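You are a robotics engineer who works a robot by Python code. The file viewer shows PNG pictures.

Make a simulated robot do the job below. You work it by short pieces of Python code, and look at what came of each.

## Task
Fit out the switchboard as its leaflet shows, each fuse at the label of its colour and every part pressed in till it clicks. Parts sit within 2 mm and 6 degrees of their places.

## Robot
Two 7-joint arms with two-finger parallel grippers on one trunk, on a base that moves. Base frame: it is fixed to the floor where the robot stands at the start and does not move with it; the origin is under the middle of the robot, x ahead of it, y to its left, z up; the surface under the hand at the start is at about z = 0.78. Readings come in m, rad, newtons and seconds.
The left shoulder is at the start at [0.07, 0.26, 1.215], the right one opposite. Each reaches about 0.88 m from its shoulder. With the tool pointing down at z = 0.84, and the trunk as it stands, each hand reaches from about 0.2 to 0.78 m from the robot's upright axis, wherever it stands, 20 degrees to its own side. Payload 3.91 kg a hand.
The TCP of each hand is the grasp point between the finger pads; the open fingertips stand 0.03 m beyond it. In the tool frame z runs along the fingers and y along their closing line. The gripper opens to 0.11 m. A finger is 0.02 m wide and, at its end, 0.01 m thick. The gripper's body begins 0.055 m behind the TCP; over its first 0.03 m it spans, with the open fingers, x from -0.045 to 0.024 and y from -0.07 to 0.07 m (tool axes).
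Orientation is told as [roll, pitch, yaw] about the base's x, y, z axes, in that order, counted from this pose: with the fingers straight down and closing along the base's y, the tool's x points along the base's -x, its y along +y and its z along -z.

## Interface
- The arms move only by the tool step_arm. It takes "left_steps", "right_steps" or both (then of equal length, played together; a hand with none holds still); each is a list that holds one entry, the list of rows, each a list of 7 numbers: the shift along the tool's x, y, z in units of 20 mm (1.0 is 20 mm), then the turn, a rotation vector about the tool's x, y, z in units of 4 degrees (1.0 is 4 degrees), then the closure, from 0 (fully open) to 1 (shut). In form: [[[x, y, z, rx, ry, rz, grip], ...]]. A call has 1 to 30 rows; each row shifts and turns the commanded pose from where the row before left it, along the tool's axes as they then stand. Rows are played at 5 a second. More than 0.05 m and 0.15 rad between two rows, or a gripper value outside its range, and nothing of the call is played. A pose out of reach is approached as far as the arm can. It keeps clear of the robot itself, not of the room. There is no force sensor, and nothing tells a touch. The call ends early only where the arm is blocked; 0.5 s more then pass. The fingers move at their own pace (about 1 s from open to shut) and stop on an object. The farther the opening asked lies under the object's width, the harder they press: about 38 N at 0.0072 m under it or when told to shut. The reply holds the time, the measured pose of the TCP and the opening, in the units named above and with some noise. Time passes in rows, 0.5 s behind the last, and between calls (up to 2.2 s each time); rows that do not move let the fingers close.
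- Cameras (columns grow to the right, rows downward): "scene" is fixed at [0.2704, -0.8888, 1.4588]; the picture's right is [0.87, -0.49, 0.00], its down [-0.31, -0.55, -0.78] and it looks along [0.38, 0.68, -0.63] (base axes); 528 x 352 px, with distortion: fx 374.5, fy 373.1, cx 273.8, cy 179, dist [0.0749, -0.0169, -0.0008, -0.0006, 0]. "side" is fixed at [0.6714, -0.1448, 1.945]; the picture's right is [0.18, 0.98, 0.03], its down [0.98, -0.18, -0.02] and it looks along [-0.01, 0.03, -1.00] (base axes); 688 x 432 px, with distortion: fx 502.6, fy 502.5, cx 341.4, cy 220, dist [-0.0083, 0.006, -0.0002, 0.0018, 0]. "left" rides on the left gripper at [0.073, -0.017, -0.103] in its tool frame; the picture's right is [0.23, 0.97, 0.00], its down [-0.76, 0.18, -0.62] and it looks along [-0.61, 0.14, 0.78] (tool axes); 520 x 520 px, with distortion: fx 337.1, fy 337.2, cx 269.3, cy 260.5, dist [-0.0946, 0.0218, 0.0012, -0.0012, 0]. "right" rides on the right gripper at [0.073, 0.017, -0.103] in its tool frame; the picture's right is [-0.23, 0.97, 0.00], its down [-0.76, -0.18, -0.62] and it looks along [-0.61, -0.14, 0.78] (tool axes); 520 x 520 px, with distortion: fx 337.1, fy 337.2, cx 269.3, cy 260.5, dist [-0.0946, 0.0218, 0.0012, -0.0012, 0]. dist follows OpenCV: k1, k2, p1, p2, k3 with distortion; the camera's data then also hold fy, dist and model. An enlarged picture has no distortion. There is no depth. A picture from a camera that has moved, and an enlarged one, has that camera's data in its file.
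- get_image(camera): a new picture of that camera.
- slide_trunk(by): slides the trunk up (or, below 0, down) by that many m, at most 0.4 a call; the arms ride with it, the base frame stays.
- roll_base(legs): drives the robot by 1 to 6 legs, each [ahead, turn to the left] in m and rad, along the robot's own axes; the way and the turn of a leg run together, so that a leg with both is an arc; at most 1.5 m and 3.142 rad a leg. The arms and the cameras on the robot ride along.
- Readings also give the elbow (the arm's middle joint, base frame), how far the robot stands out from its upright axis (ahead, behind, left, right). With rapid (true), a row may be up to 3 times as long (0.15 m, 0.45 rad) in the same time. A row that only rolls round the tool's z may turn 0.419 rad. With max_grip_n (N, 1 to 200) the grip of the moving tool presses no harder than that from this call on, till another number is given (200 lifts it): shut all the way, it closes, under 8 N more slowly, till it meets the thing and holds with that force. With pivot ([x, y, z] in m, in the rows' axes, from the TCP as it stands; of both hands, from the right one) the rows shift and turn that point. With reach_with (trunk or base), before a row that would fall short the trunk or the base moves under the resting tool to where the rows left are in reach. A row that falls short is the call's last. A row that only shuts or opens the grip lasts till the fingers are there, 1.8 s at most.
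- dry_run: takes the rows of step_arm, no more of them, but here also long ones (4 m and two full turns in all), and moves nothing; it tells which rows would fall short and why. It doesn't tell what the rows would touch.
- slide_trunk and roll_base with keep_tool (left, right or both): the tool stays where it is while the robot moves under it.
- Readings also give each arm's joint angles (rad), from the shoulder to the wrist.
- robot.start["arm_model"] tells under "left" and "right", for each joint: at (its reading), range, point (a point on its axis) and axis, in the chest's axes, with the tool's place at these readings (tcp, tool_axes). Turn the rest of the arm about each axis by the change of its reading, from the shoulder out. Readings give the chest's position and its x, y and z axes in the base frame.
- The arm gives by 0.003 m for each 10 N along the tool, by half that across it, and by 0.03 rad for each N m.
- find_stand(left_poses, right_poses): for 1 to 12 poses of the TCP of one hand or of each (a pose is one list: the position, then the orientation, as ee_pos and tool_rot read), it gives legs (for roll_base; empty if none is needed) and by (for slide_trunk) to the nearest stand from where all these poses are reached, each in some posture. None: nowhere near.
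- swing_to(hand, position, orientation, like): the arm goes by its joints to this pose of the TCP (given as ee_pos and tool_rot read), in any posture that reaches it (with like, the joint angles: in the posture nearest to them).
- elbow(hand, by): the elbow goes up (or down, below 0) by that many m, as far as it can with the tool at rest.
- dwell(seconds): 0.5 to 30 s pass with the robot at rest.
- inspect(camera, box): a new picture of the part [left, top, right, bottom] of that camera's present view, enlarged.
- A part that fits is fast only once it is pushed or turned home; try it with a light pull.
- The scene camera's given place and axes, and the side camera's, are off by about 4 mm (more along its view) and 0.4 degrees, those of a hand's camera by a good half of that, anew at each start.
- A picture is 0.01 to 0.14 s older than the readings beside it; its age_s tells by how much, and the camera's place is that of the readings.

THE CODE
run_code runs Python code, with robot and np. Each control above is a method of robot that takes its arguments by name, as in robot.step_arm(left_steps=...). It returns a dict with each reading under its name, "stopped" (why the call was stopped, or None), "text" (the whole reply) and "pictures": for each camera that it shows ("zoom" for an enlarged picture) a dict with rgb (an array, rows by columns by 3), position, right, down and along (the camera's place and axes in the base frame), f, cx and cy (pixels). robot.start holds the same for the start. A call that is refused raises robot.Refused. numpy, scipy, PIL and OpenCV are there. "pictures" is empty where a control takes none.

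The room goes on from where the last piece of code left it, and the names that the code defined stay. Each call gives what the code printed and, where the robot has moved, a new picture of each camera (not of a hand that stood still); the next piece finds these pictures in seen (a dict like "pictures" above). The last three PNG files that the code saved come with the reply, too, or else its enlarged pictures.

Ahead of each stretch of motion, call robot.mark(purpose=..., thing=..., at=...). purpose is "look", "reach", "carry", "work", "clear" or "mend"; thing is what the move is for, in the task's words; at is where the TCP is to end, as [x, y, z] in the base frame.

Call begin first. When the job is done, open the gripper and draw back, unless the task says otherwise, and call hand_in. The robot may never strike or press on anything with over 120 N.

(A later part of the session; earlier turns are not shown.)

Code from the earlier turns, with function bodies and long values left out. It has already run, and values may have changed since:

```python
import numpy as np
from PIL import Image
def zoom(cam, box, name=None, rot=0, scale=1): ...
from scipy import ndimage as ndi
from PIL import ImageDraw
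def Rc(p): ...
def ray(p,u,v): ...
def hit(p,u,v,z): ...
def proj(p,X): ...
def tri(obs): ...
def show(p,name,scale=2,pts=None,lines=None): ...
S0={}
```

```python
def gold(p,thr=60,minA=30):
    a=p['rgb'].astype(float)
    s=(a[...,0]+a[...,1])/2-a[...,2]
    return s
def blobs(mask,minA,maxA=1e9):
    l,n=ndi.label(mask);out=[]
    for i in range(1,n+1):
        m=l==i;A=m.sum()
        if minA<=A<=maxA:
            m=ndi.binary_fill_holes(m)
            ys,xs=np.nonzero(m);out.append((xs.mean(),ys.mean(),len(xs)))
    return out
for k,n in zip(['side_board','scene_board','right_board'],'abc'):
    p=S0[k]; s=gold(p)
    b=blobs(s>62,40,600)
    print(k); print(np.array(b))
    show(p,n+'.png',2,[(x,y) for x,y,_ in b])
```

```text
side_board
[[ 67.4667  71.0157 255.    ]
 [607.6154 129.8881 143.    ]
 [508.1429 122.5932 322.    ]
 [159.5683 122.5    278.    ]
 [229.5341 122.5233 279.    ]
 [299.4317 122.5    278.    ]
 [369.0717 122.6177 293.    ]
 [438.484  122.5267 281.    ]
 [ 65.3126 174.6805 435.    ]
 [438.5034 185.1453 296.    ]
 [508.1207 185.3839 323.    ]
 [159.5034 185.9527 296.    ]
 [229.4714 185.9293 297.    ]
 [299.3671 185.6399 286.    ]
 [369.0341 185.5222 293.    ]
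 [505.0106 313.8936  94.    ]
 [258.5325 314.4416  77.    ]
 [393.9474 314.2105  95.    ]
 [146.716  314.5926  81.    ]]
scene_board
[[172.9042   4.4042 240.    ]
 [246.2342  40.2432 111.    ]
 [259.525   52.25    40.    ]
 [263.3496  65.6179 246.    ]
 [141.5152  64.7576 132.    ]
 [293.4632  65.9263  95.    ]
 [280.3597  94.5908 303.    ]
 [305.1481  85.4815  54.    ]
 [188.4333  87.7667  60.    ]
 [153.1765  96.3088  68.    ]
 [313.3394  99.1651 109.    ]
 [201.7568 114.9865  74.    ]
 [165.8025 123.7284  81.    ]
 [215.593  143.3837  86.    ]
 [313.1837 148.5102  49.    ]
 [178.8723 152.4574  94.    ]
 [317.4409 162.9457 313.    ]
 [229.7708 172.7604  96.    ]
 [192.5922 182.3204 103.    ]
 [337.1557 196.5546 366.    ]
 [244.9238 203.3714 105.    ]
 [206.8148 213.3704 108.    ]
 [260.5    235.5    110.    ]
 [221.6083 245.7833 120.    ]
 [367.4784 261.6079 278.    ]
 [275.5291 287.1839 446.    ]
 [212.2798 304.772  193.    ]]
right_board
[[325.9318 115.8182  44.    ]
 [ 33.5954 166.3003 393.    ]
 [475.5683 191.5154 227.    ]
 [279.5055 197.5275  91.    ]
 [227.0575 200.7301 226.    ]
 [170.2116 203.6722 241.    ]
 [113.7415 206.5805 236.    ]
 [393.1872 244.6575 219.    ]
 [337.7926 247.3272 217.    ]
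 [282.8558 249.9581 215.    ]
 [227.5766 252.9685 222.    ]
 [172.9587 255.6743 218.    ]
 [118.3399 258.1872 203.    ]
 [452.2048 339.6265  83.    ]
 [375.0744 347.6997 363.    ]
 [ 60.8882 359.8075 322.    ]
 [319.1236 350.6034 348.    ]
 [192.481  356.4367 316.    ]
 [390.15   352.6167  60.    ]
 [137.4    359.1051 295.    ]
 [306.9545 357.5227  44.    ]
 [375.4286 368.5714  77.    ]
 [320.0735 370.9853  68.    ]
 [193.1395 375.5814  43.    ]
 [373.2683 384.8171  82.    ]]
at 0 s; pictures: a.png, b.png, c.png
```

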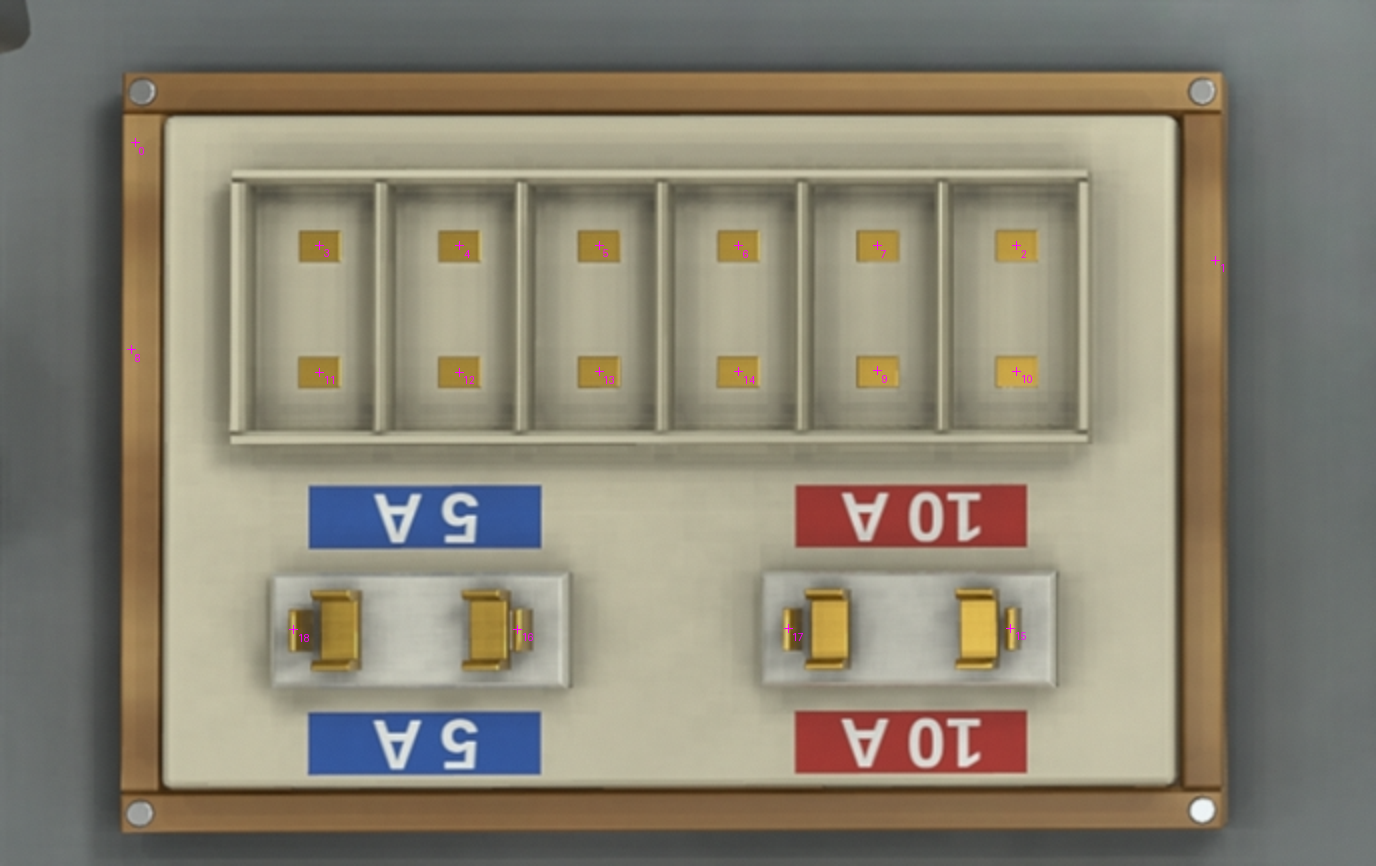

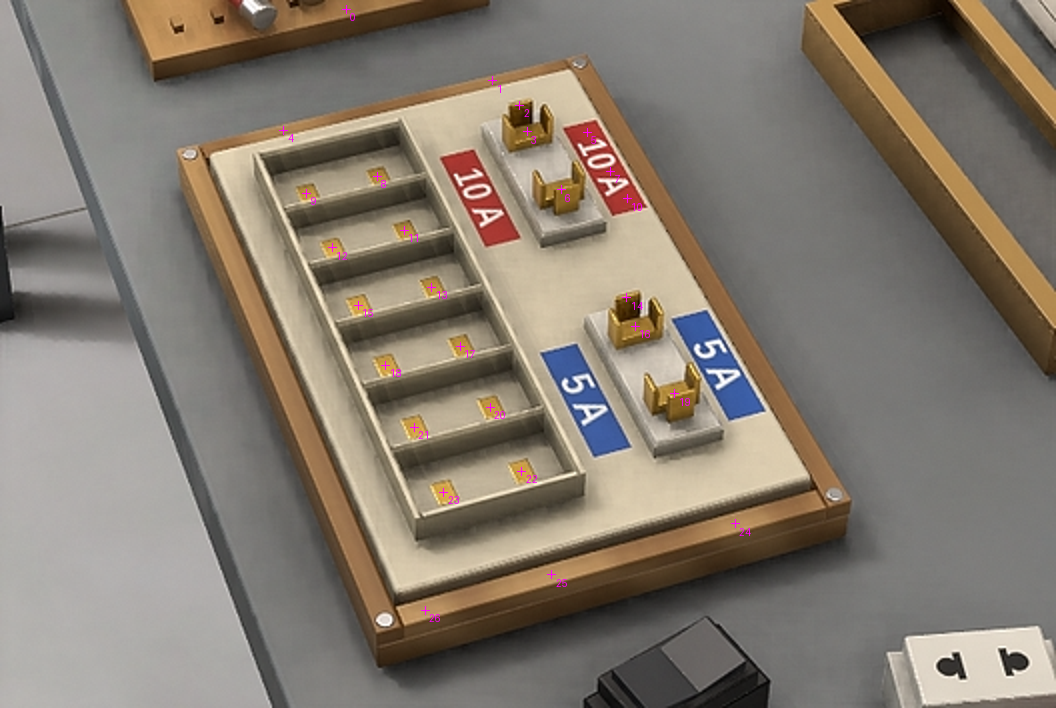

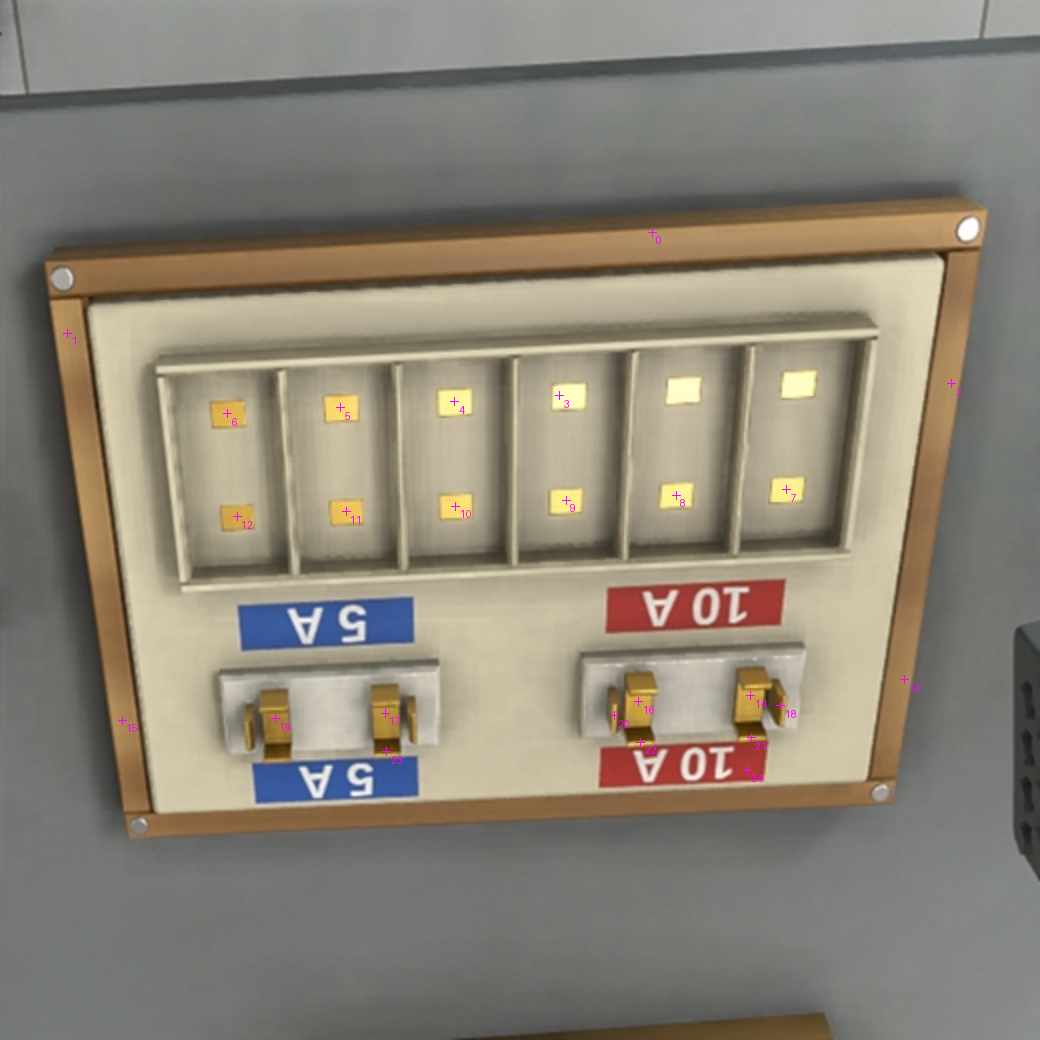

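```python
S0['side_fuse']=zoom('side',[290,178,405,250])
S0['scene_fuse']=zoom('scene',[230,140,330,205])
S0['side_frame']=zoom('side',[195,262,310,334])
show(S0['side_fuse'],'a.png');show(S0['scene_fuse'],'b.png');show(S0['side_frame'],'c.png')
```

```text
at 0 s; pictures: a.png, b.png, c.png
```

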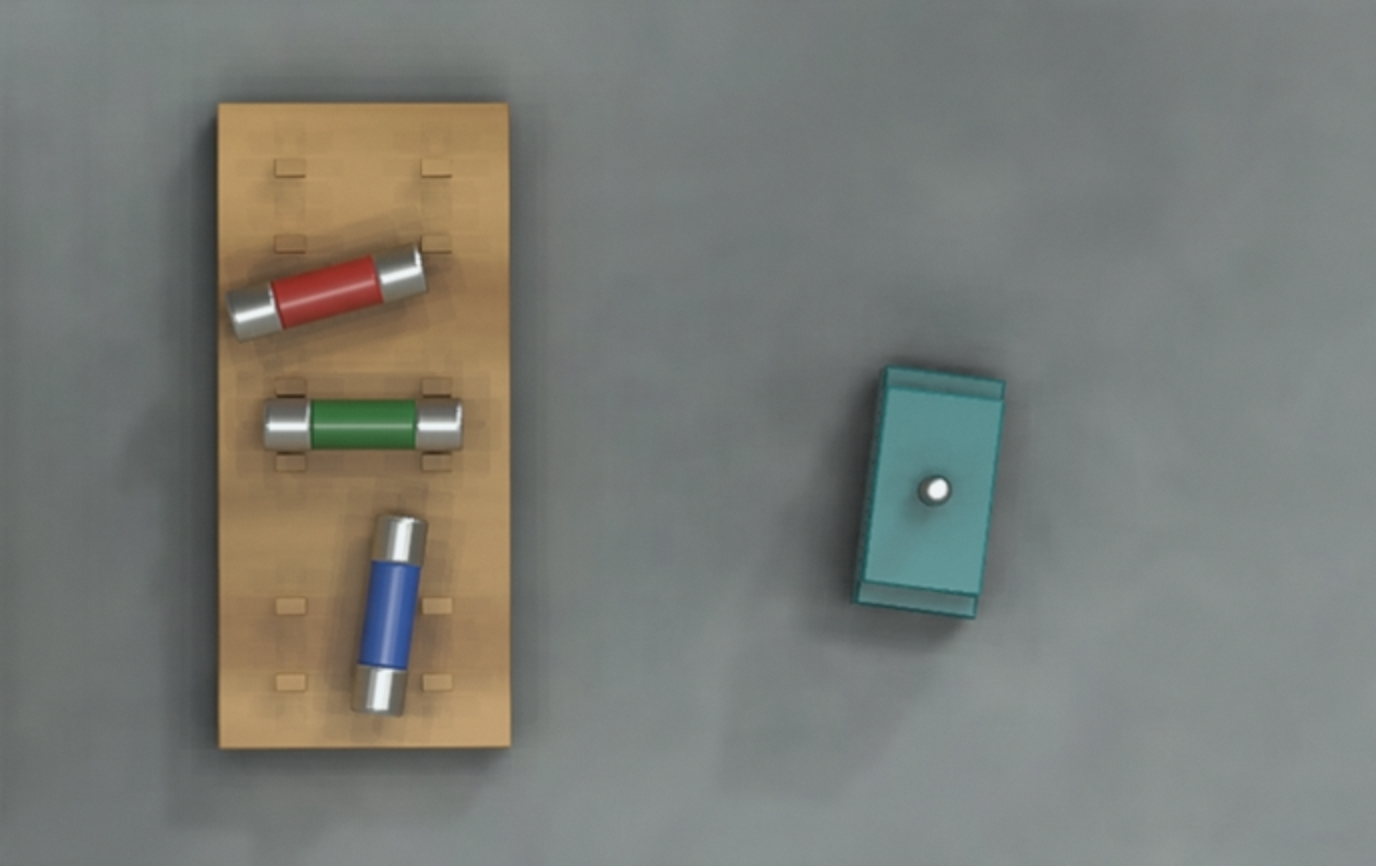

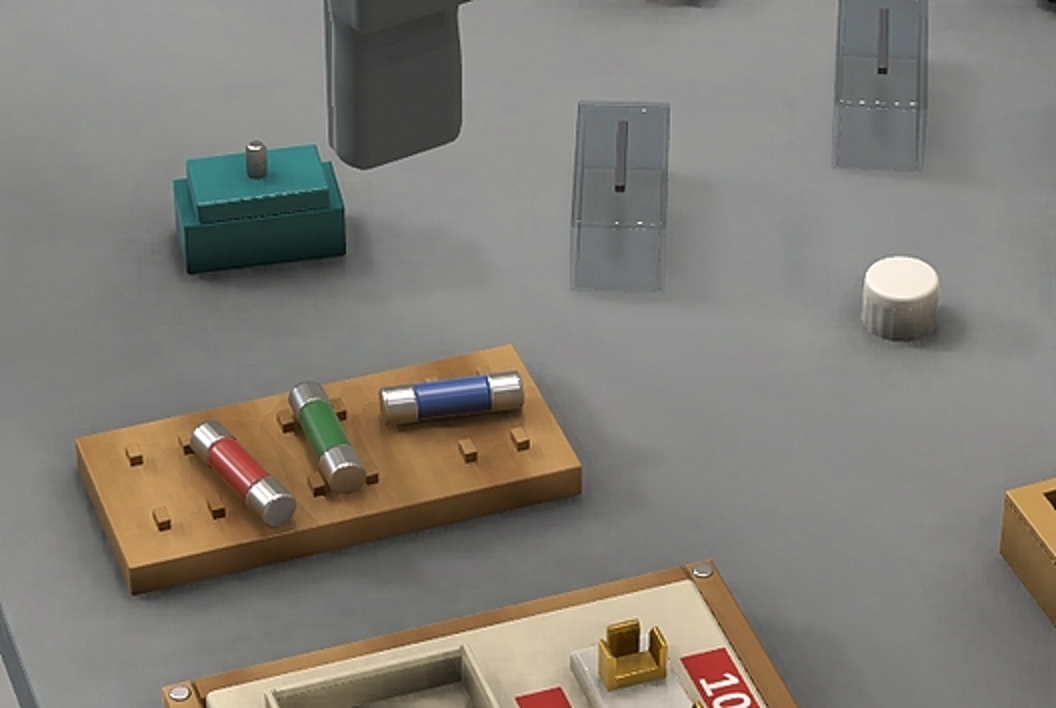

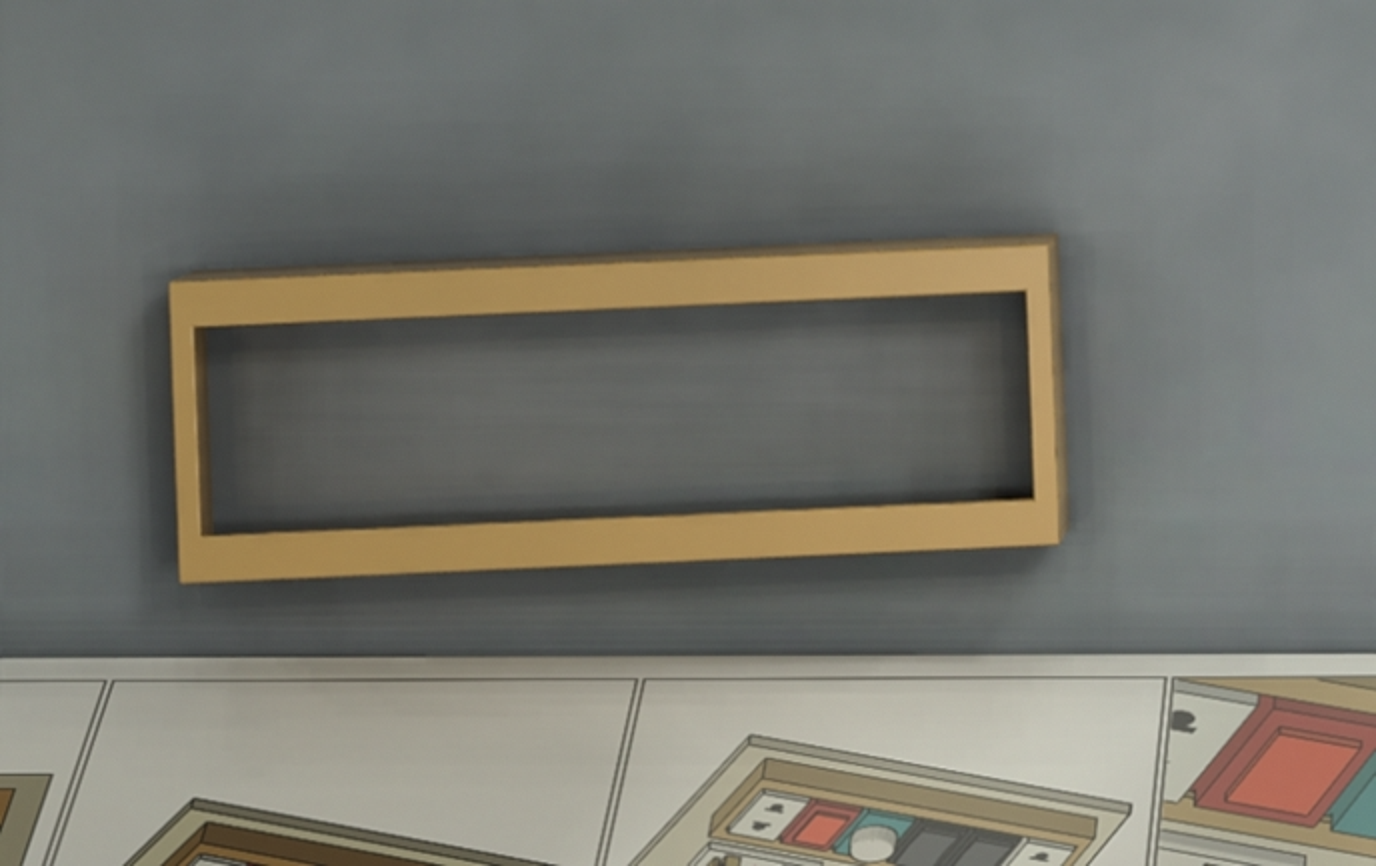

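```python
S0['scene_frame']=zoom('scene',[305,172,400,236])
S0['right_frame']=zoom('right',[245,195,375,325])
S0['right_mods']=zoom('right',[85,90,225,230])
show(S0['scene_frame'],'a.png');show(S0['right_frame'],'b.png');show(S0['right_mods'],'c.png')
```

```text
at 0 s; pictures: a.png, b.png, c.png
```

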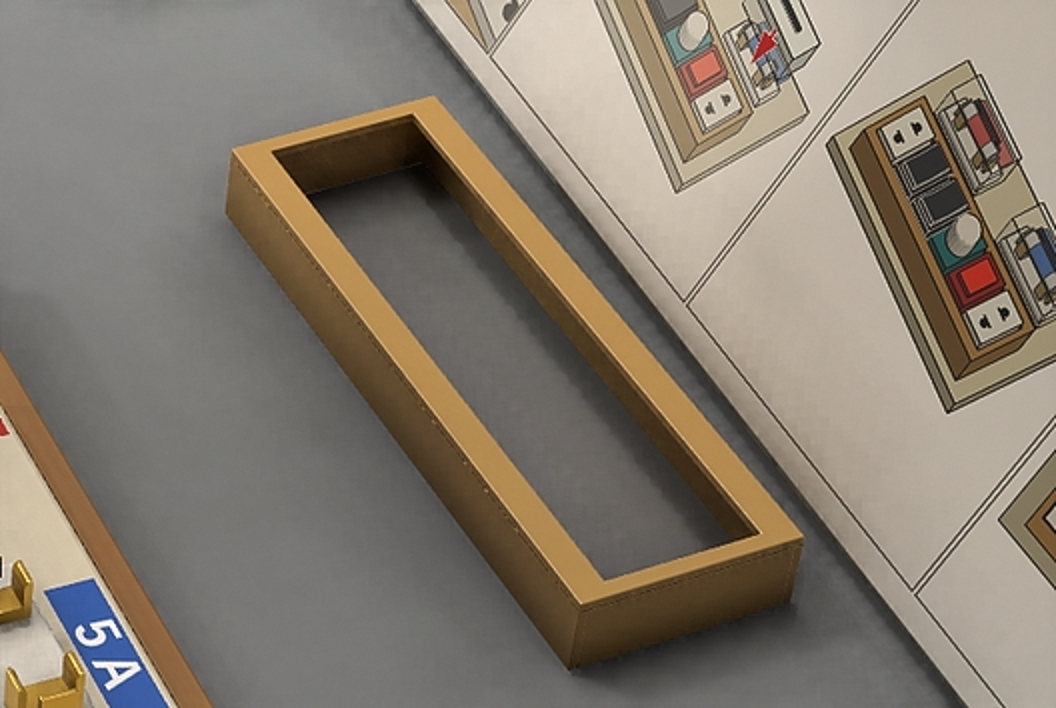

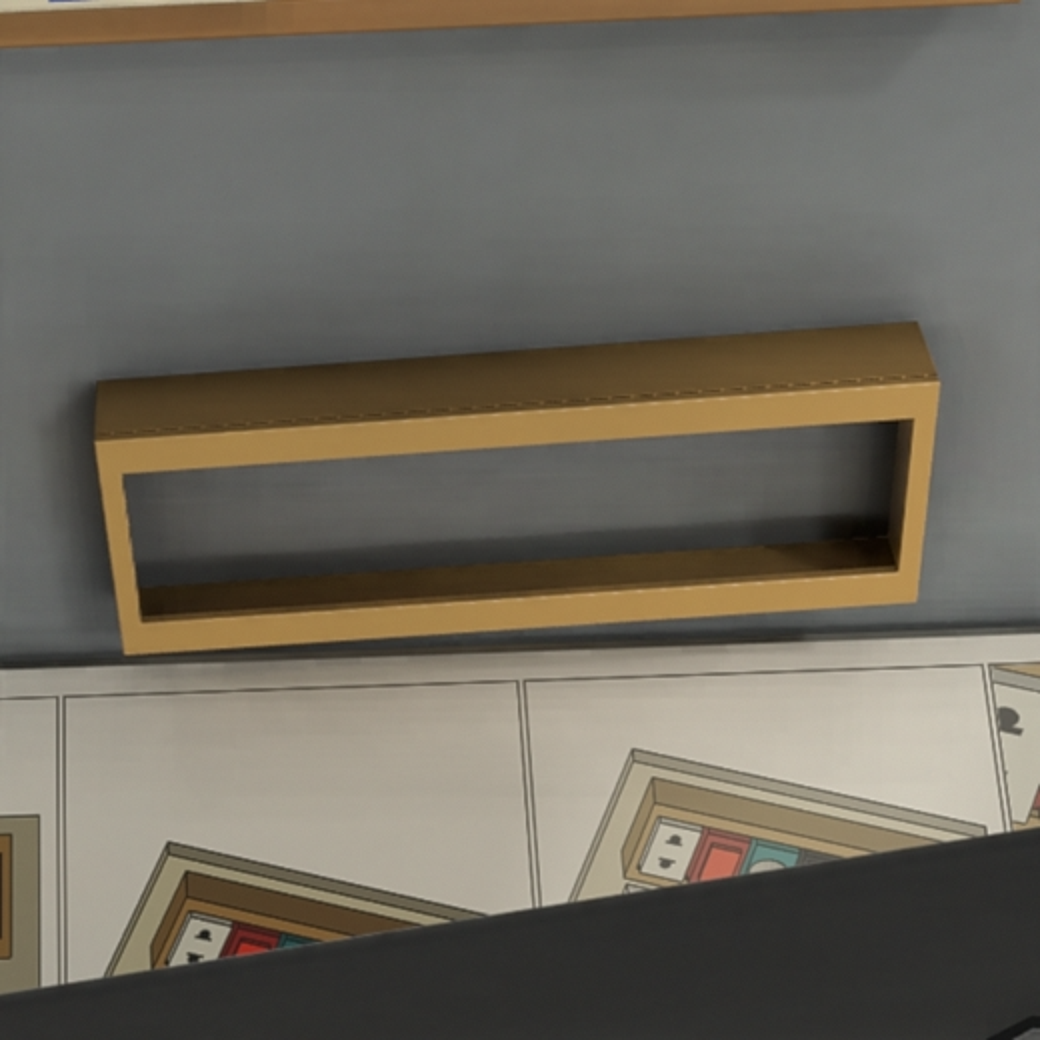

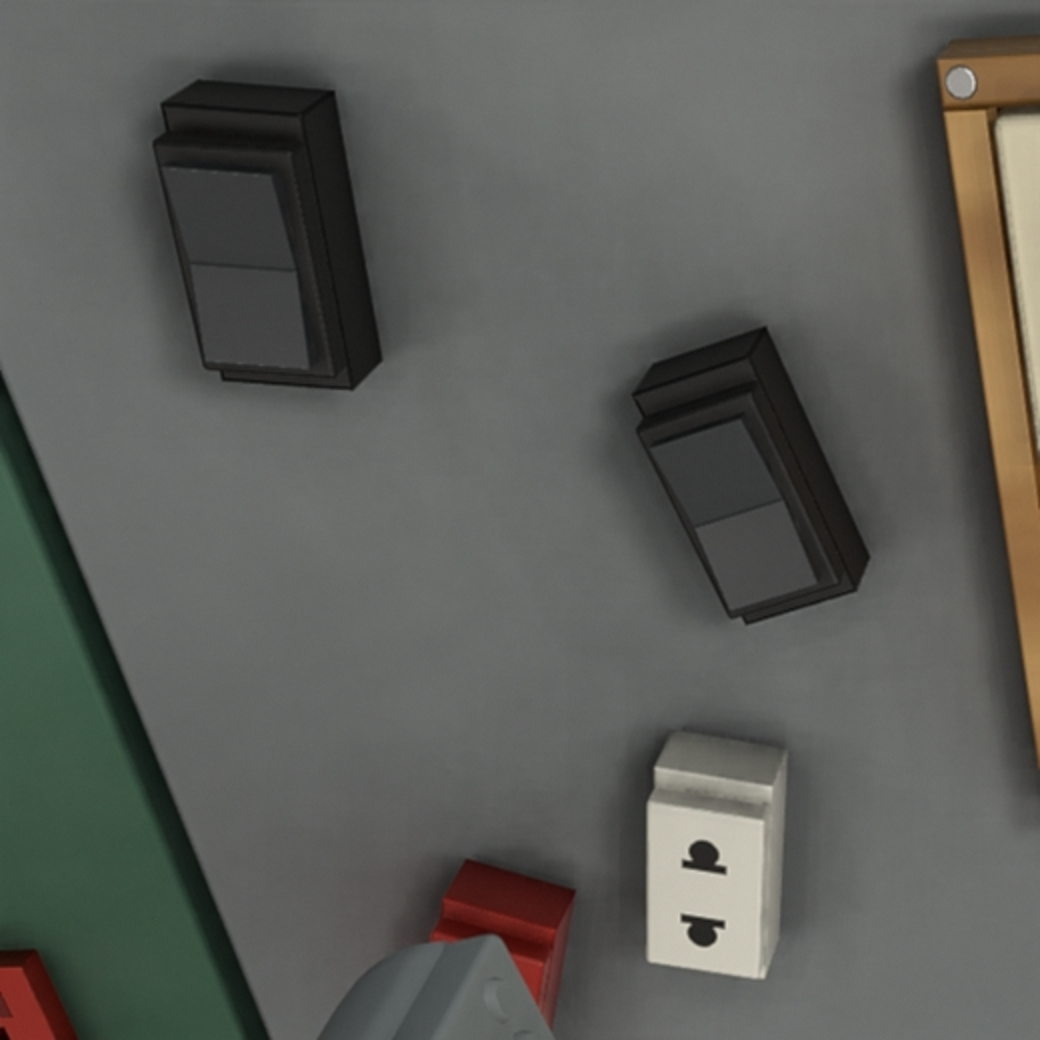

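```python
S0['side_blk']=zoom('side',[100,170,215,242])
S0['side_wr']=zoom('side',[100,220,215,292])
S0['side_cov']=zoom('side',[295,245,410,317])
S0['scene_mods']=zoom('scene',[285,255,390,325])
S0['side_sock2']=zoom('side',[485,215,600,287])
show(S0['side_blk'],'a.png');show(S0['side_wr'],'b.png');show(S0['side_cov'],'c.png')
```

```text
at 0 s; pictures: a.png, b.png, c.png
```

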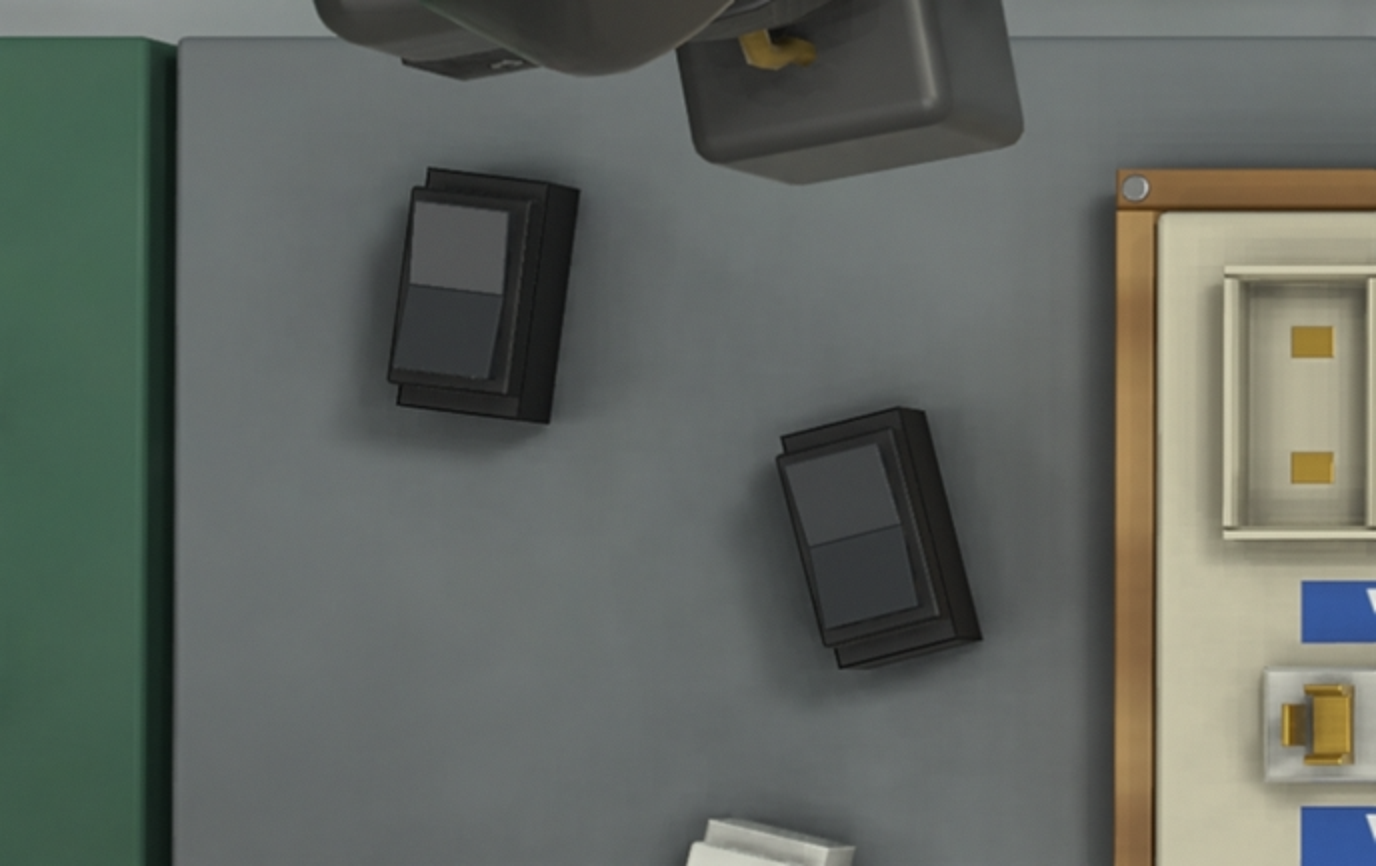

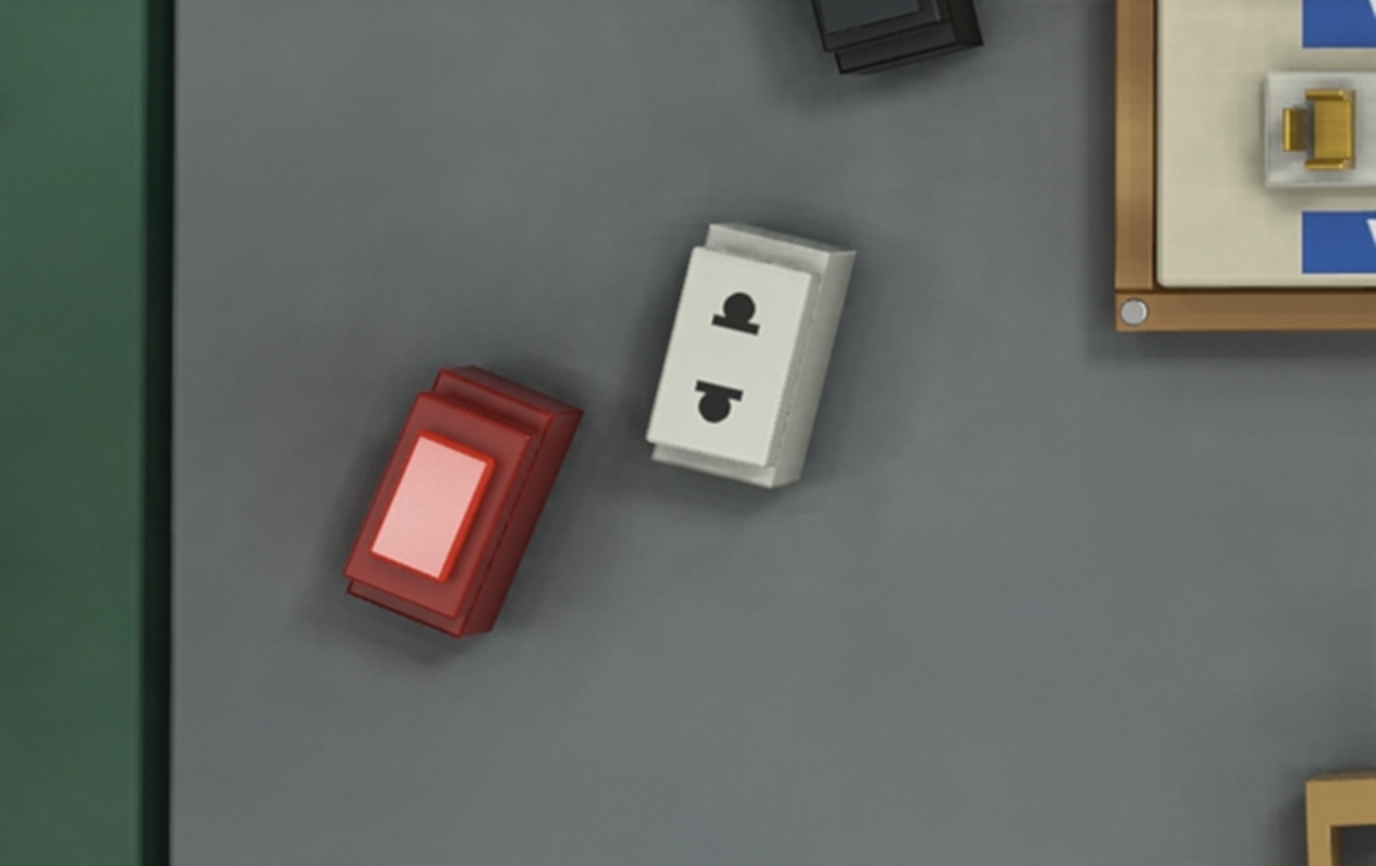

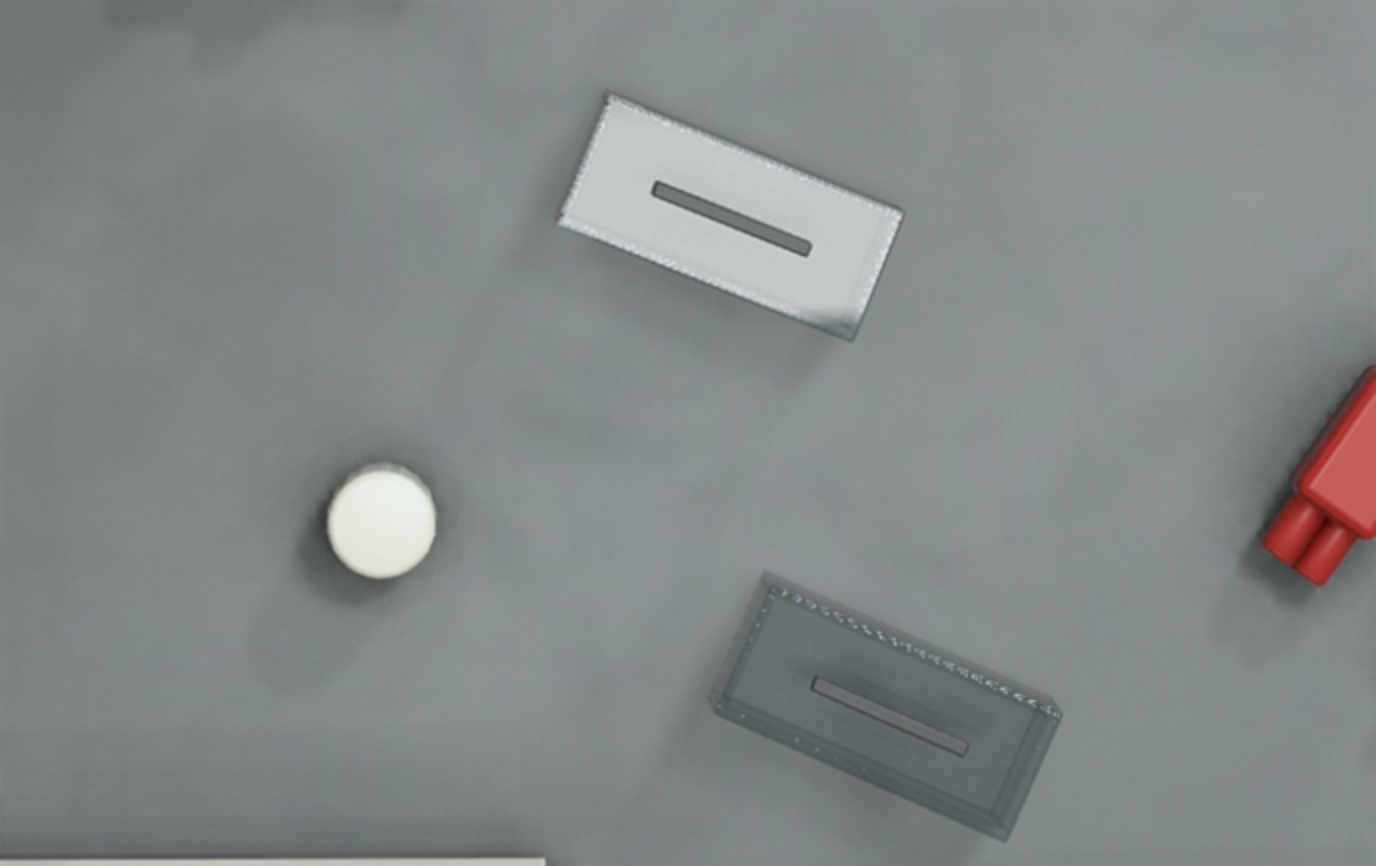

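```python
show(S0['scene_mods'],'a.png');show(S0['side_sock2'],'b.png')
S0['scene_sock2']=zoom('scene',[180,70,300,150]); show(S0['scene_sock2'],'c.png')
```

```text
at 0 s; pictures: a.png, b.png, c.png
```

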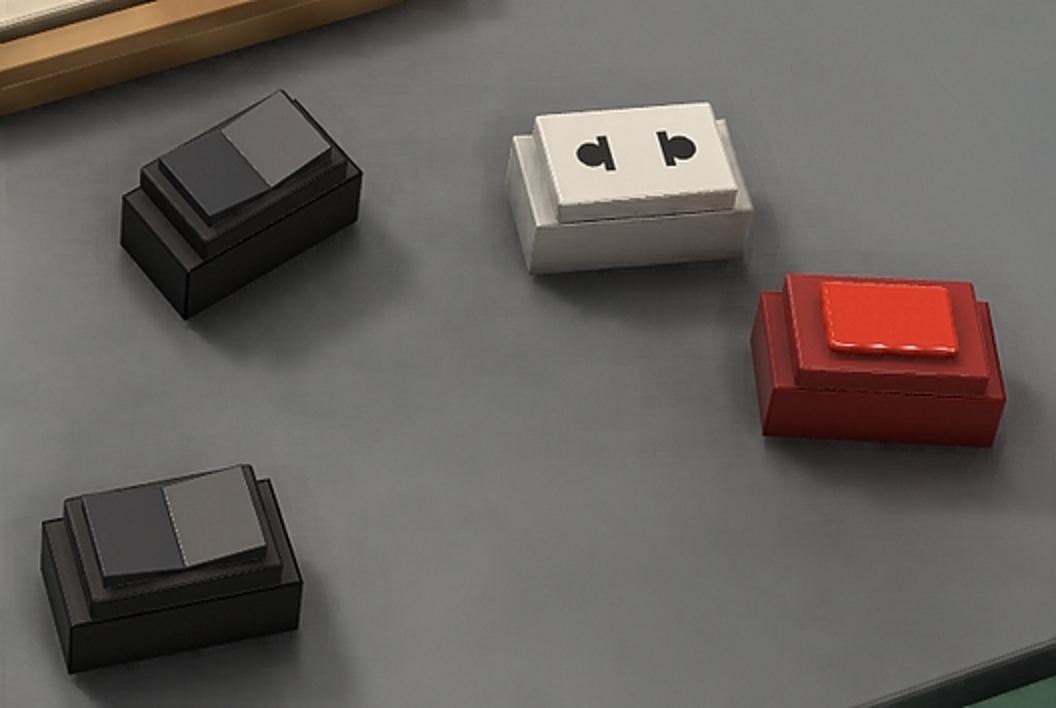

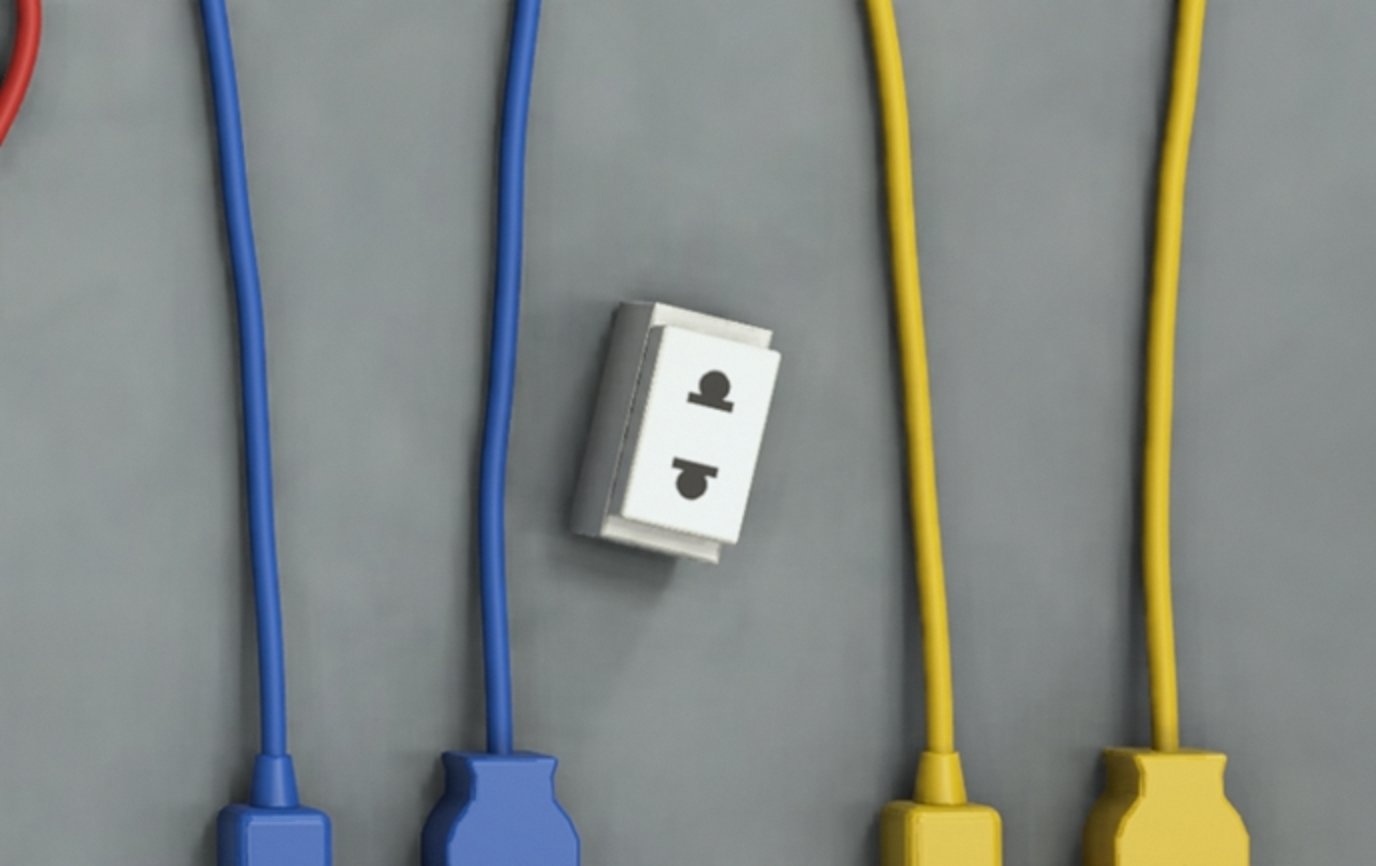

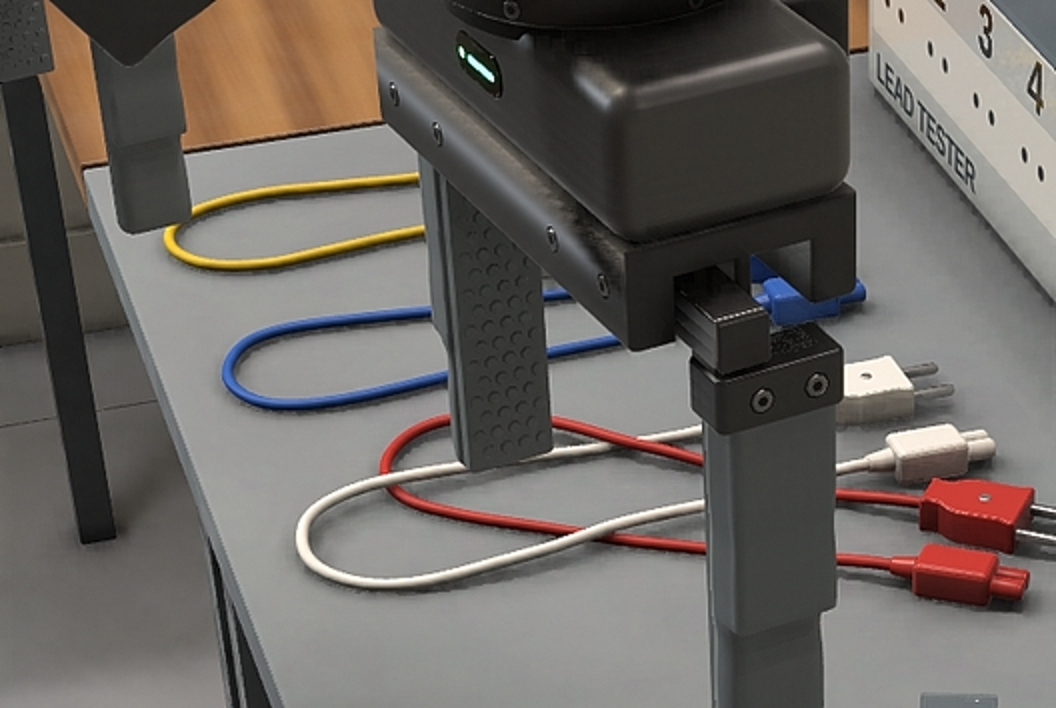

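```python
for i in range(5):
    r=robot.get_image(camera='right')
    p=r['pictures']['right']
    print(r.get('clock'), r.get('right_ee_pos'), r.get('right_tool_rot'), p['position'], p['along'])
print(r['text']); print(r.keys())
print(robot.start['text'])
print([m for m in dir(robot) if not m.startswith('_')])
```

```text
None None None [ 0.4393 -0.3437  1.224 ] [ 0.6057 -0.1416 -0.783 ]
None None None [ 0.4393 -0.3437  1.224 ] [ 0.6057 -0.1416 -0.783 ]
None None None [ 0.4393 -0.3437  1.224 ] [ 0.6057 -0.1416 -0.783 ]
None None None [ 0.4393 -0.3437  1.224 ] [ 0.6057 -0.1416 -0.783 ]
None None None [ 0.4393 -0.3437  1.224 ] [ 0.6057 -0.1416 -0.783 ]
taken
dict_keys(['stopped', 'text', 'taken', 'pictures'])
clock: 0.0
left_ee_pos: [0.5241, 0.0332, 1.0521]
left_tool_rot: [0.0, 0.002, 0.001]
left_grip_width: 0.1099
left_joint angles: [1.892, 0.066, -1.723, 1.511, -1.459, 0.33, 3.011]
left_elbow: [0.4327, 0.2542, 1.3286]
right_ee_pos: [0.512, -0.3627, 1.1187]
right_tool_rot: [-0.001, 0.0, 0.0]
right_grip_width: 0.1102
right_joint angles: [2.246, 0.749, -2.087, 1.754, -1.459, 0.464, 2.475]
right_elbow: [0.3094, -0.4986, 1.389]
trunk travel left (down, up): [-0.725, 0.215]
robot x, y, heading: [-0.0022, 0.0003, -0.001]
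stands out: [0.569, 0.284, 0.327, 0.58]
chest position: [-0.0, -0.0014, 1.2159]
chest axes: [[1.0, 0.0, -0.0002], [0.0, 1.0, 0.0002], [0.0002, -0.0002, 1.0]]
['Refused', 'start']
at 0 s; pictures: none, as the robot has not moved
```

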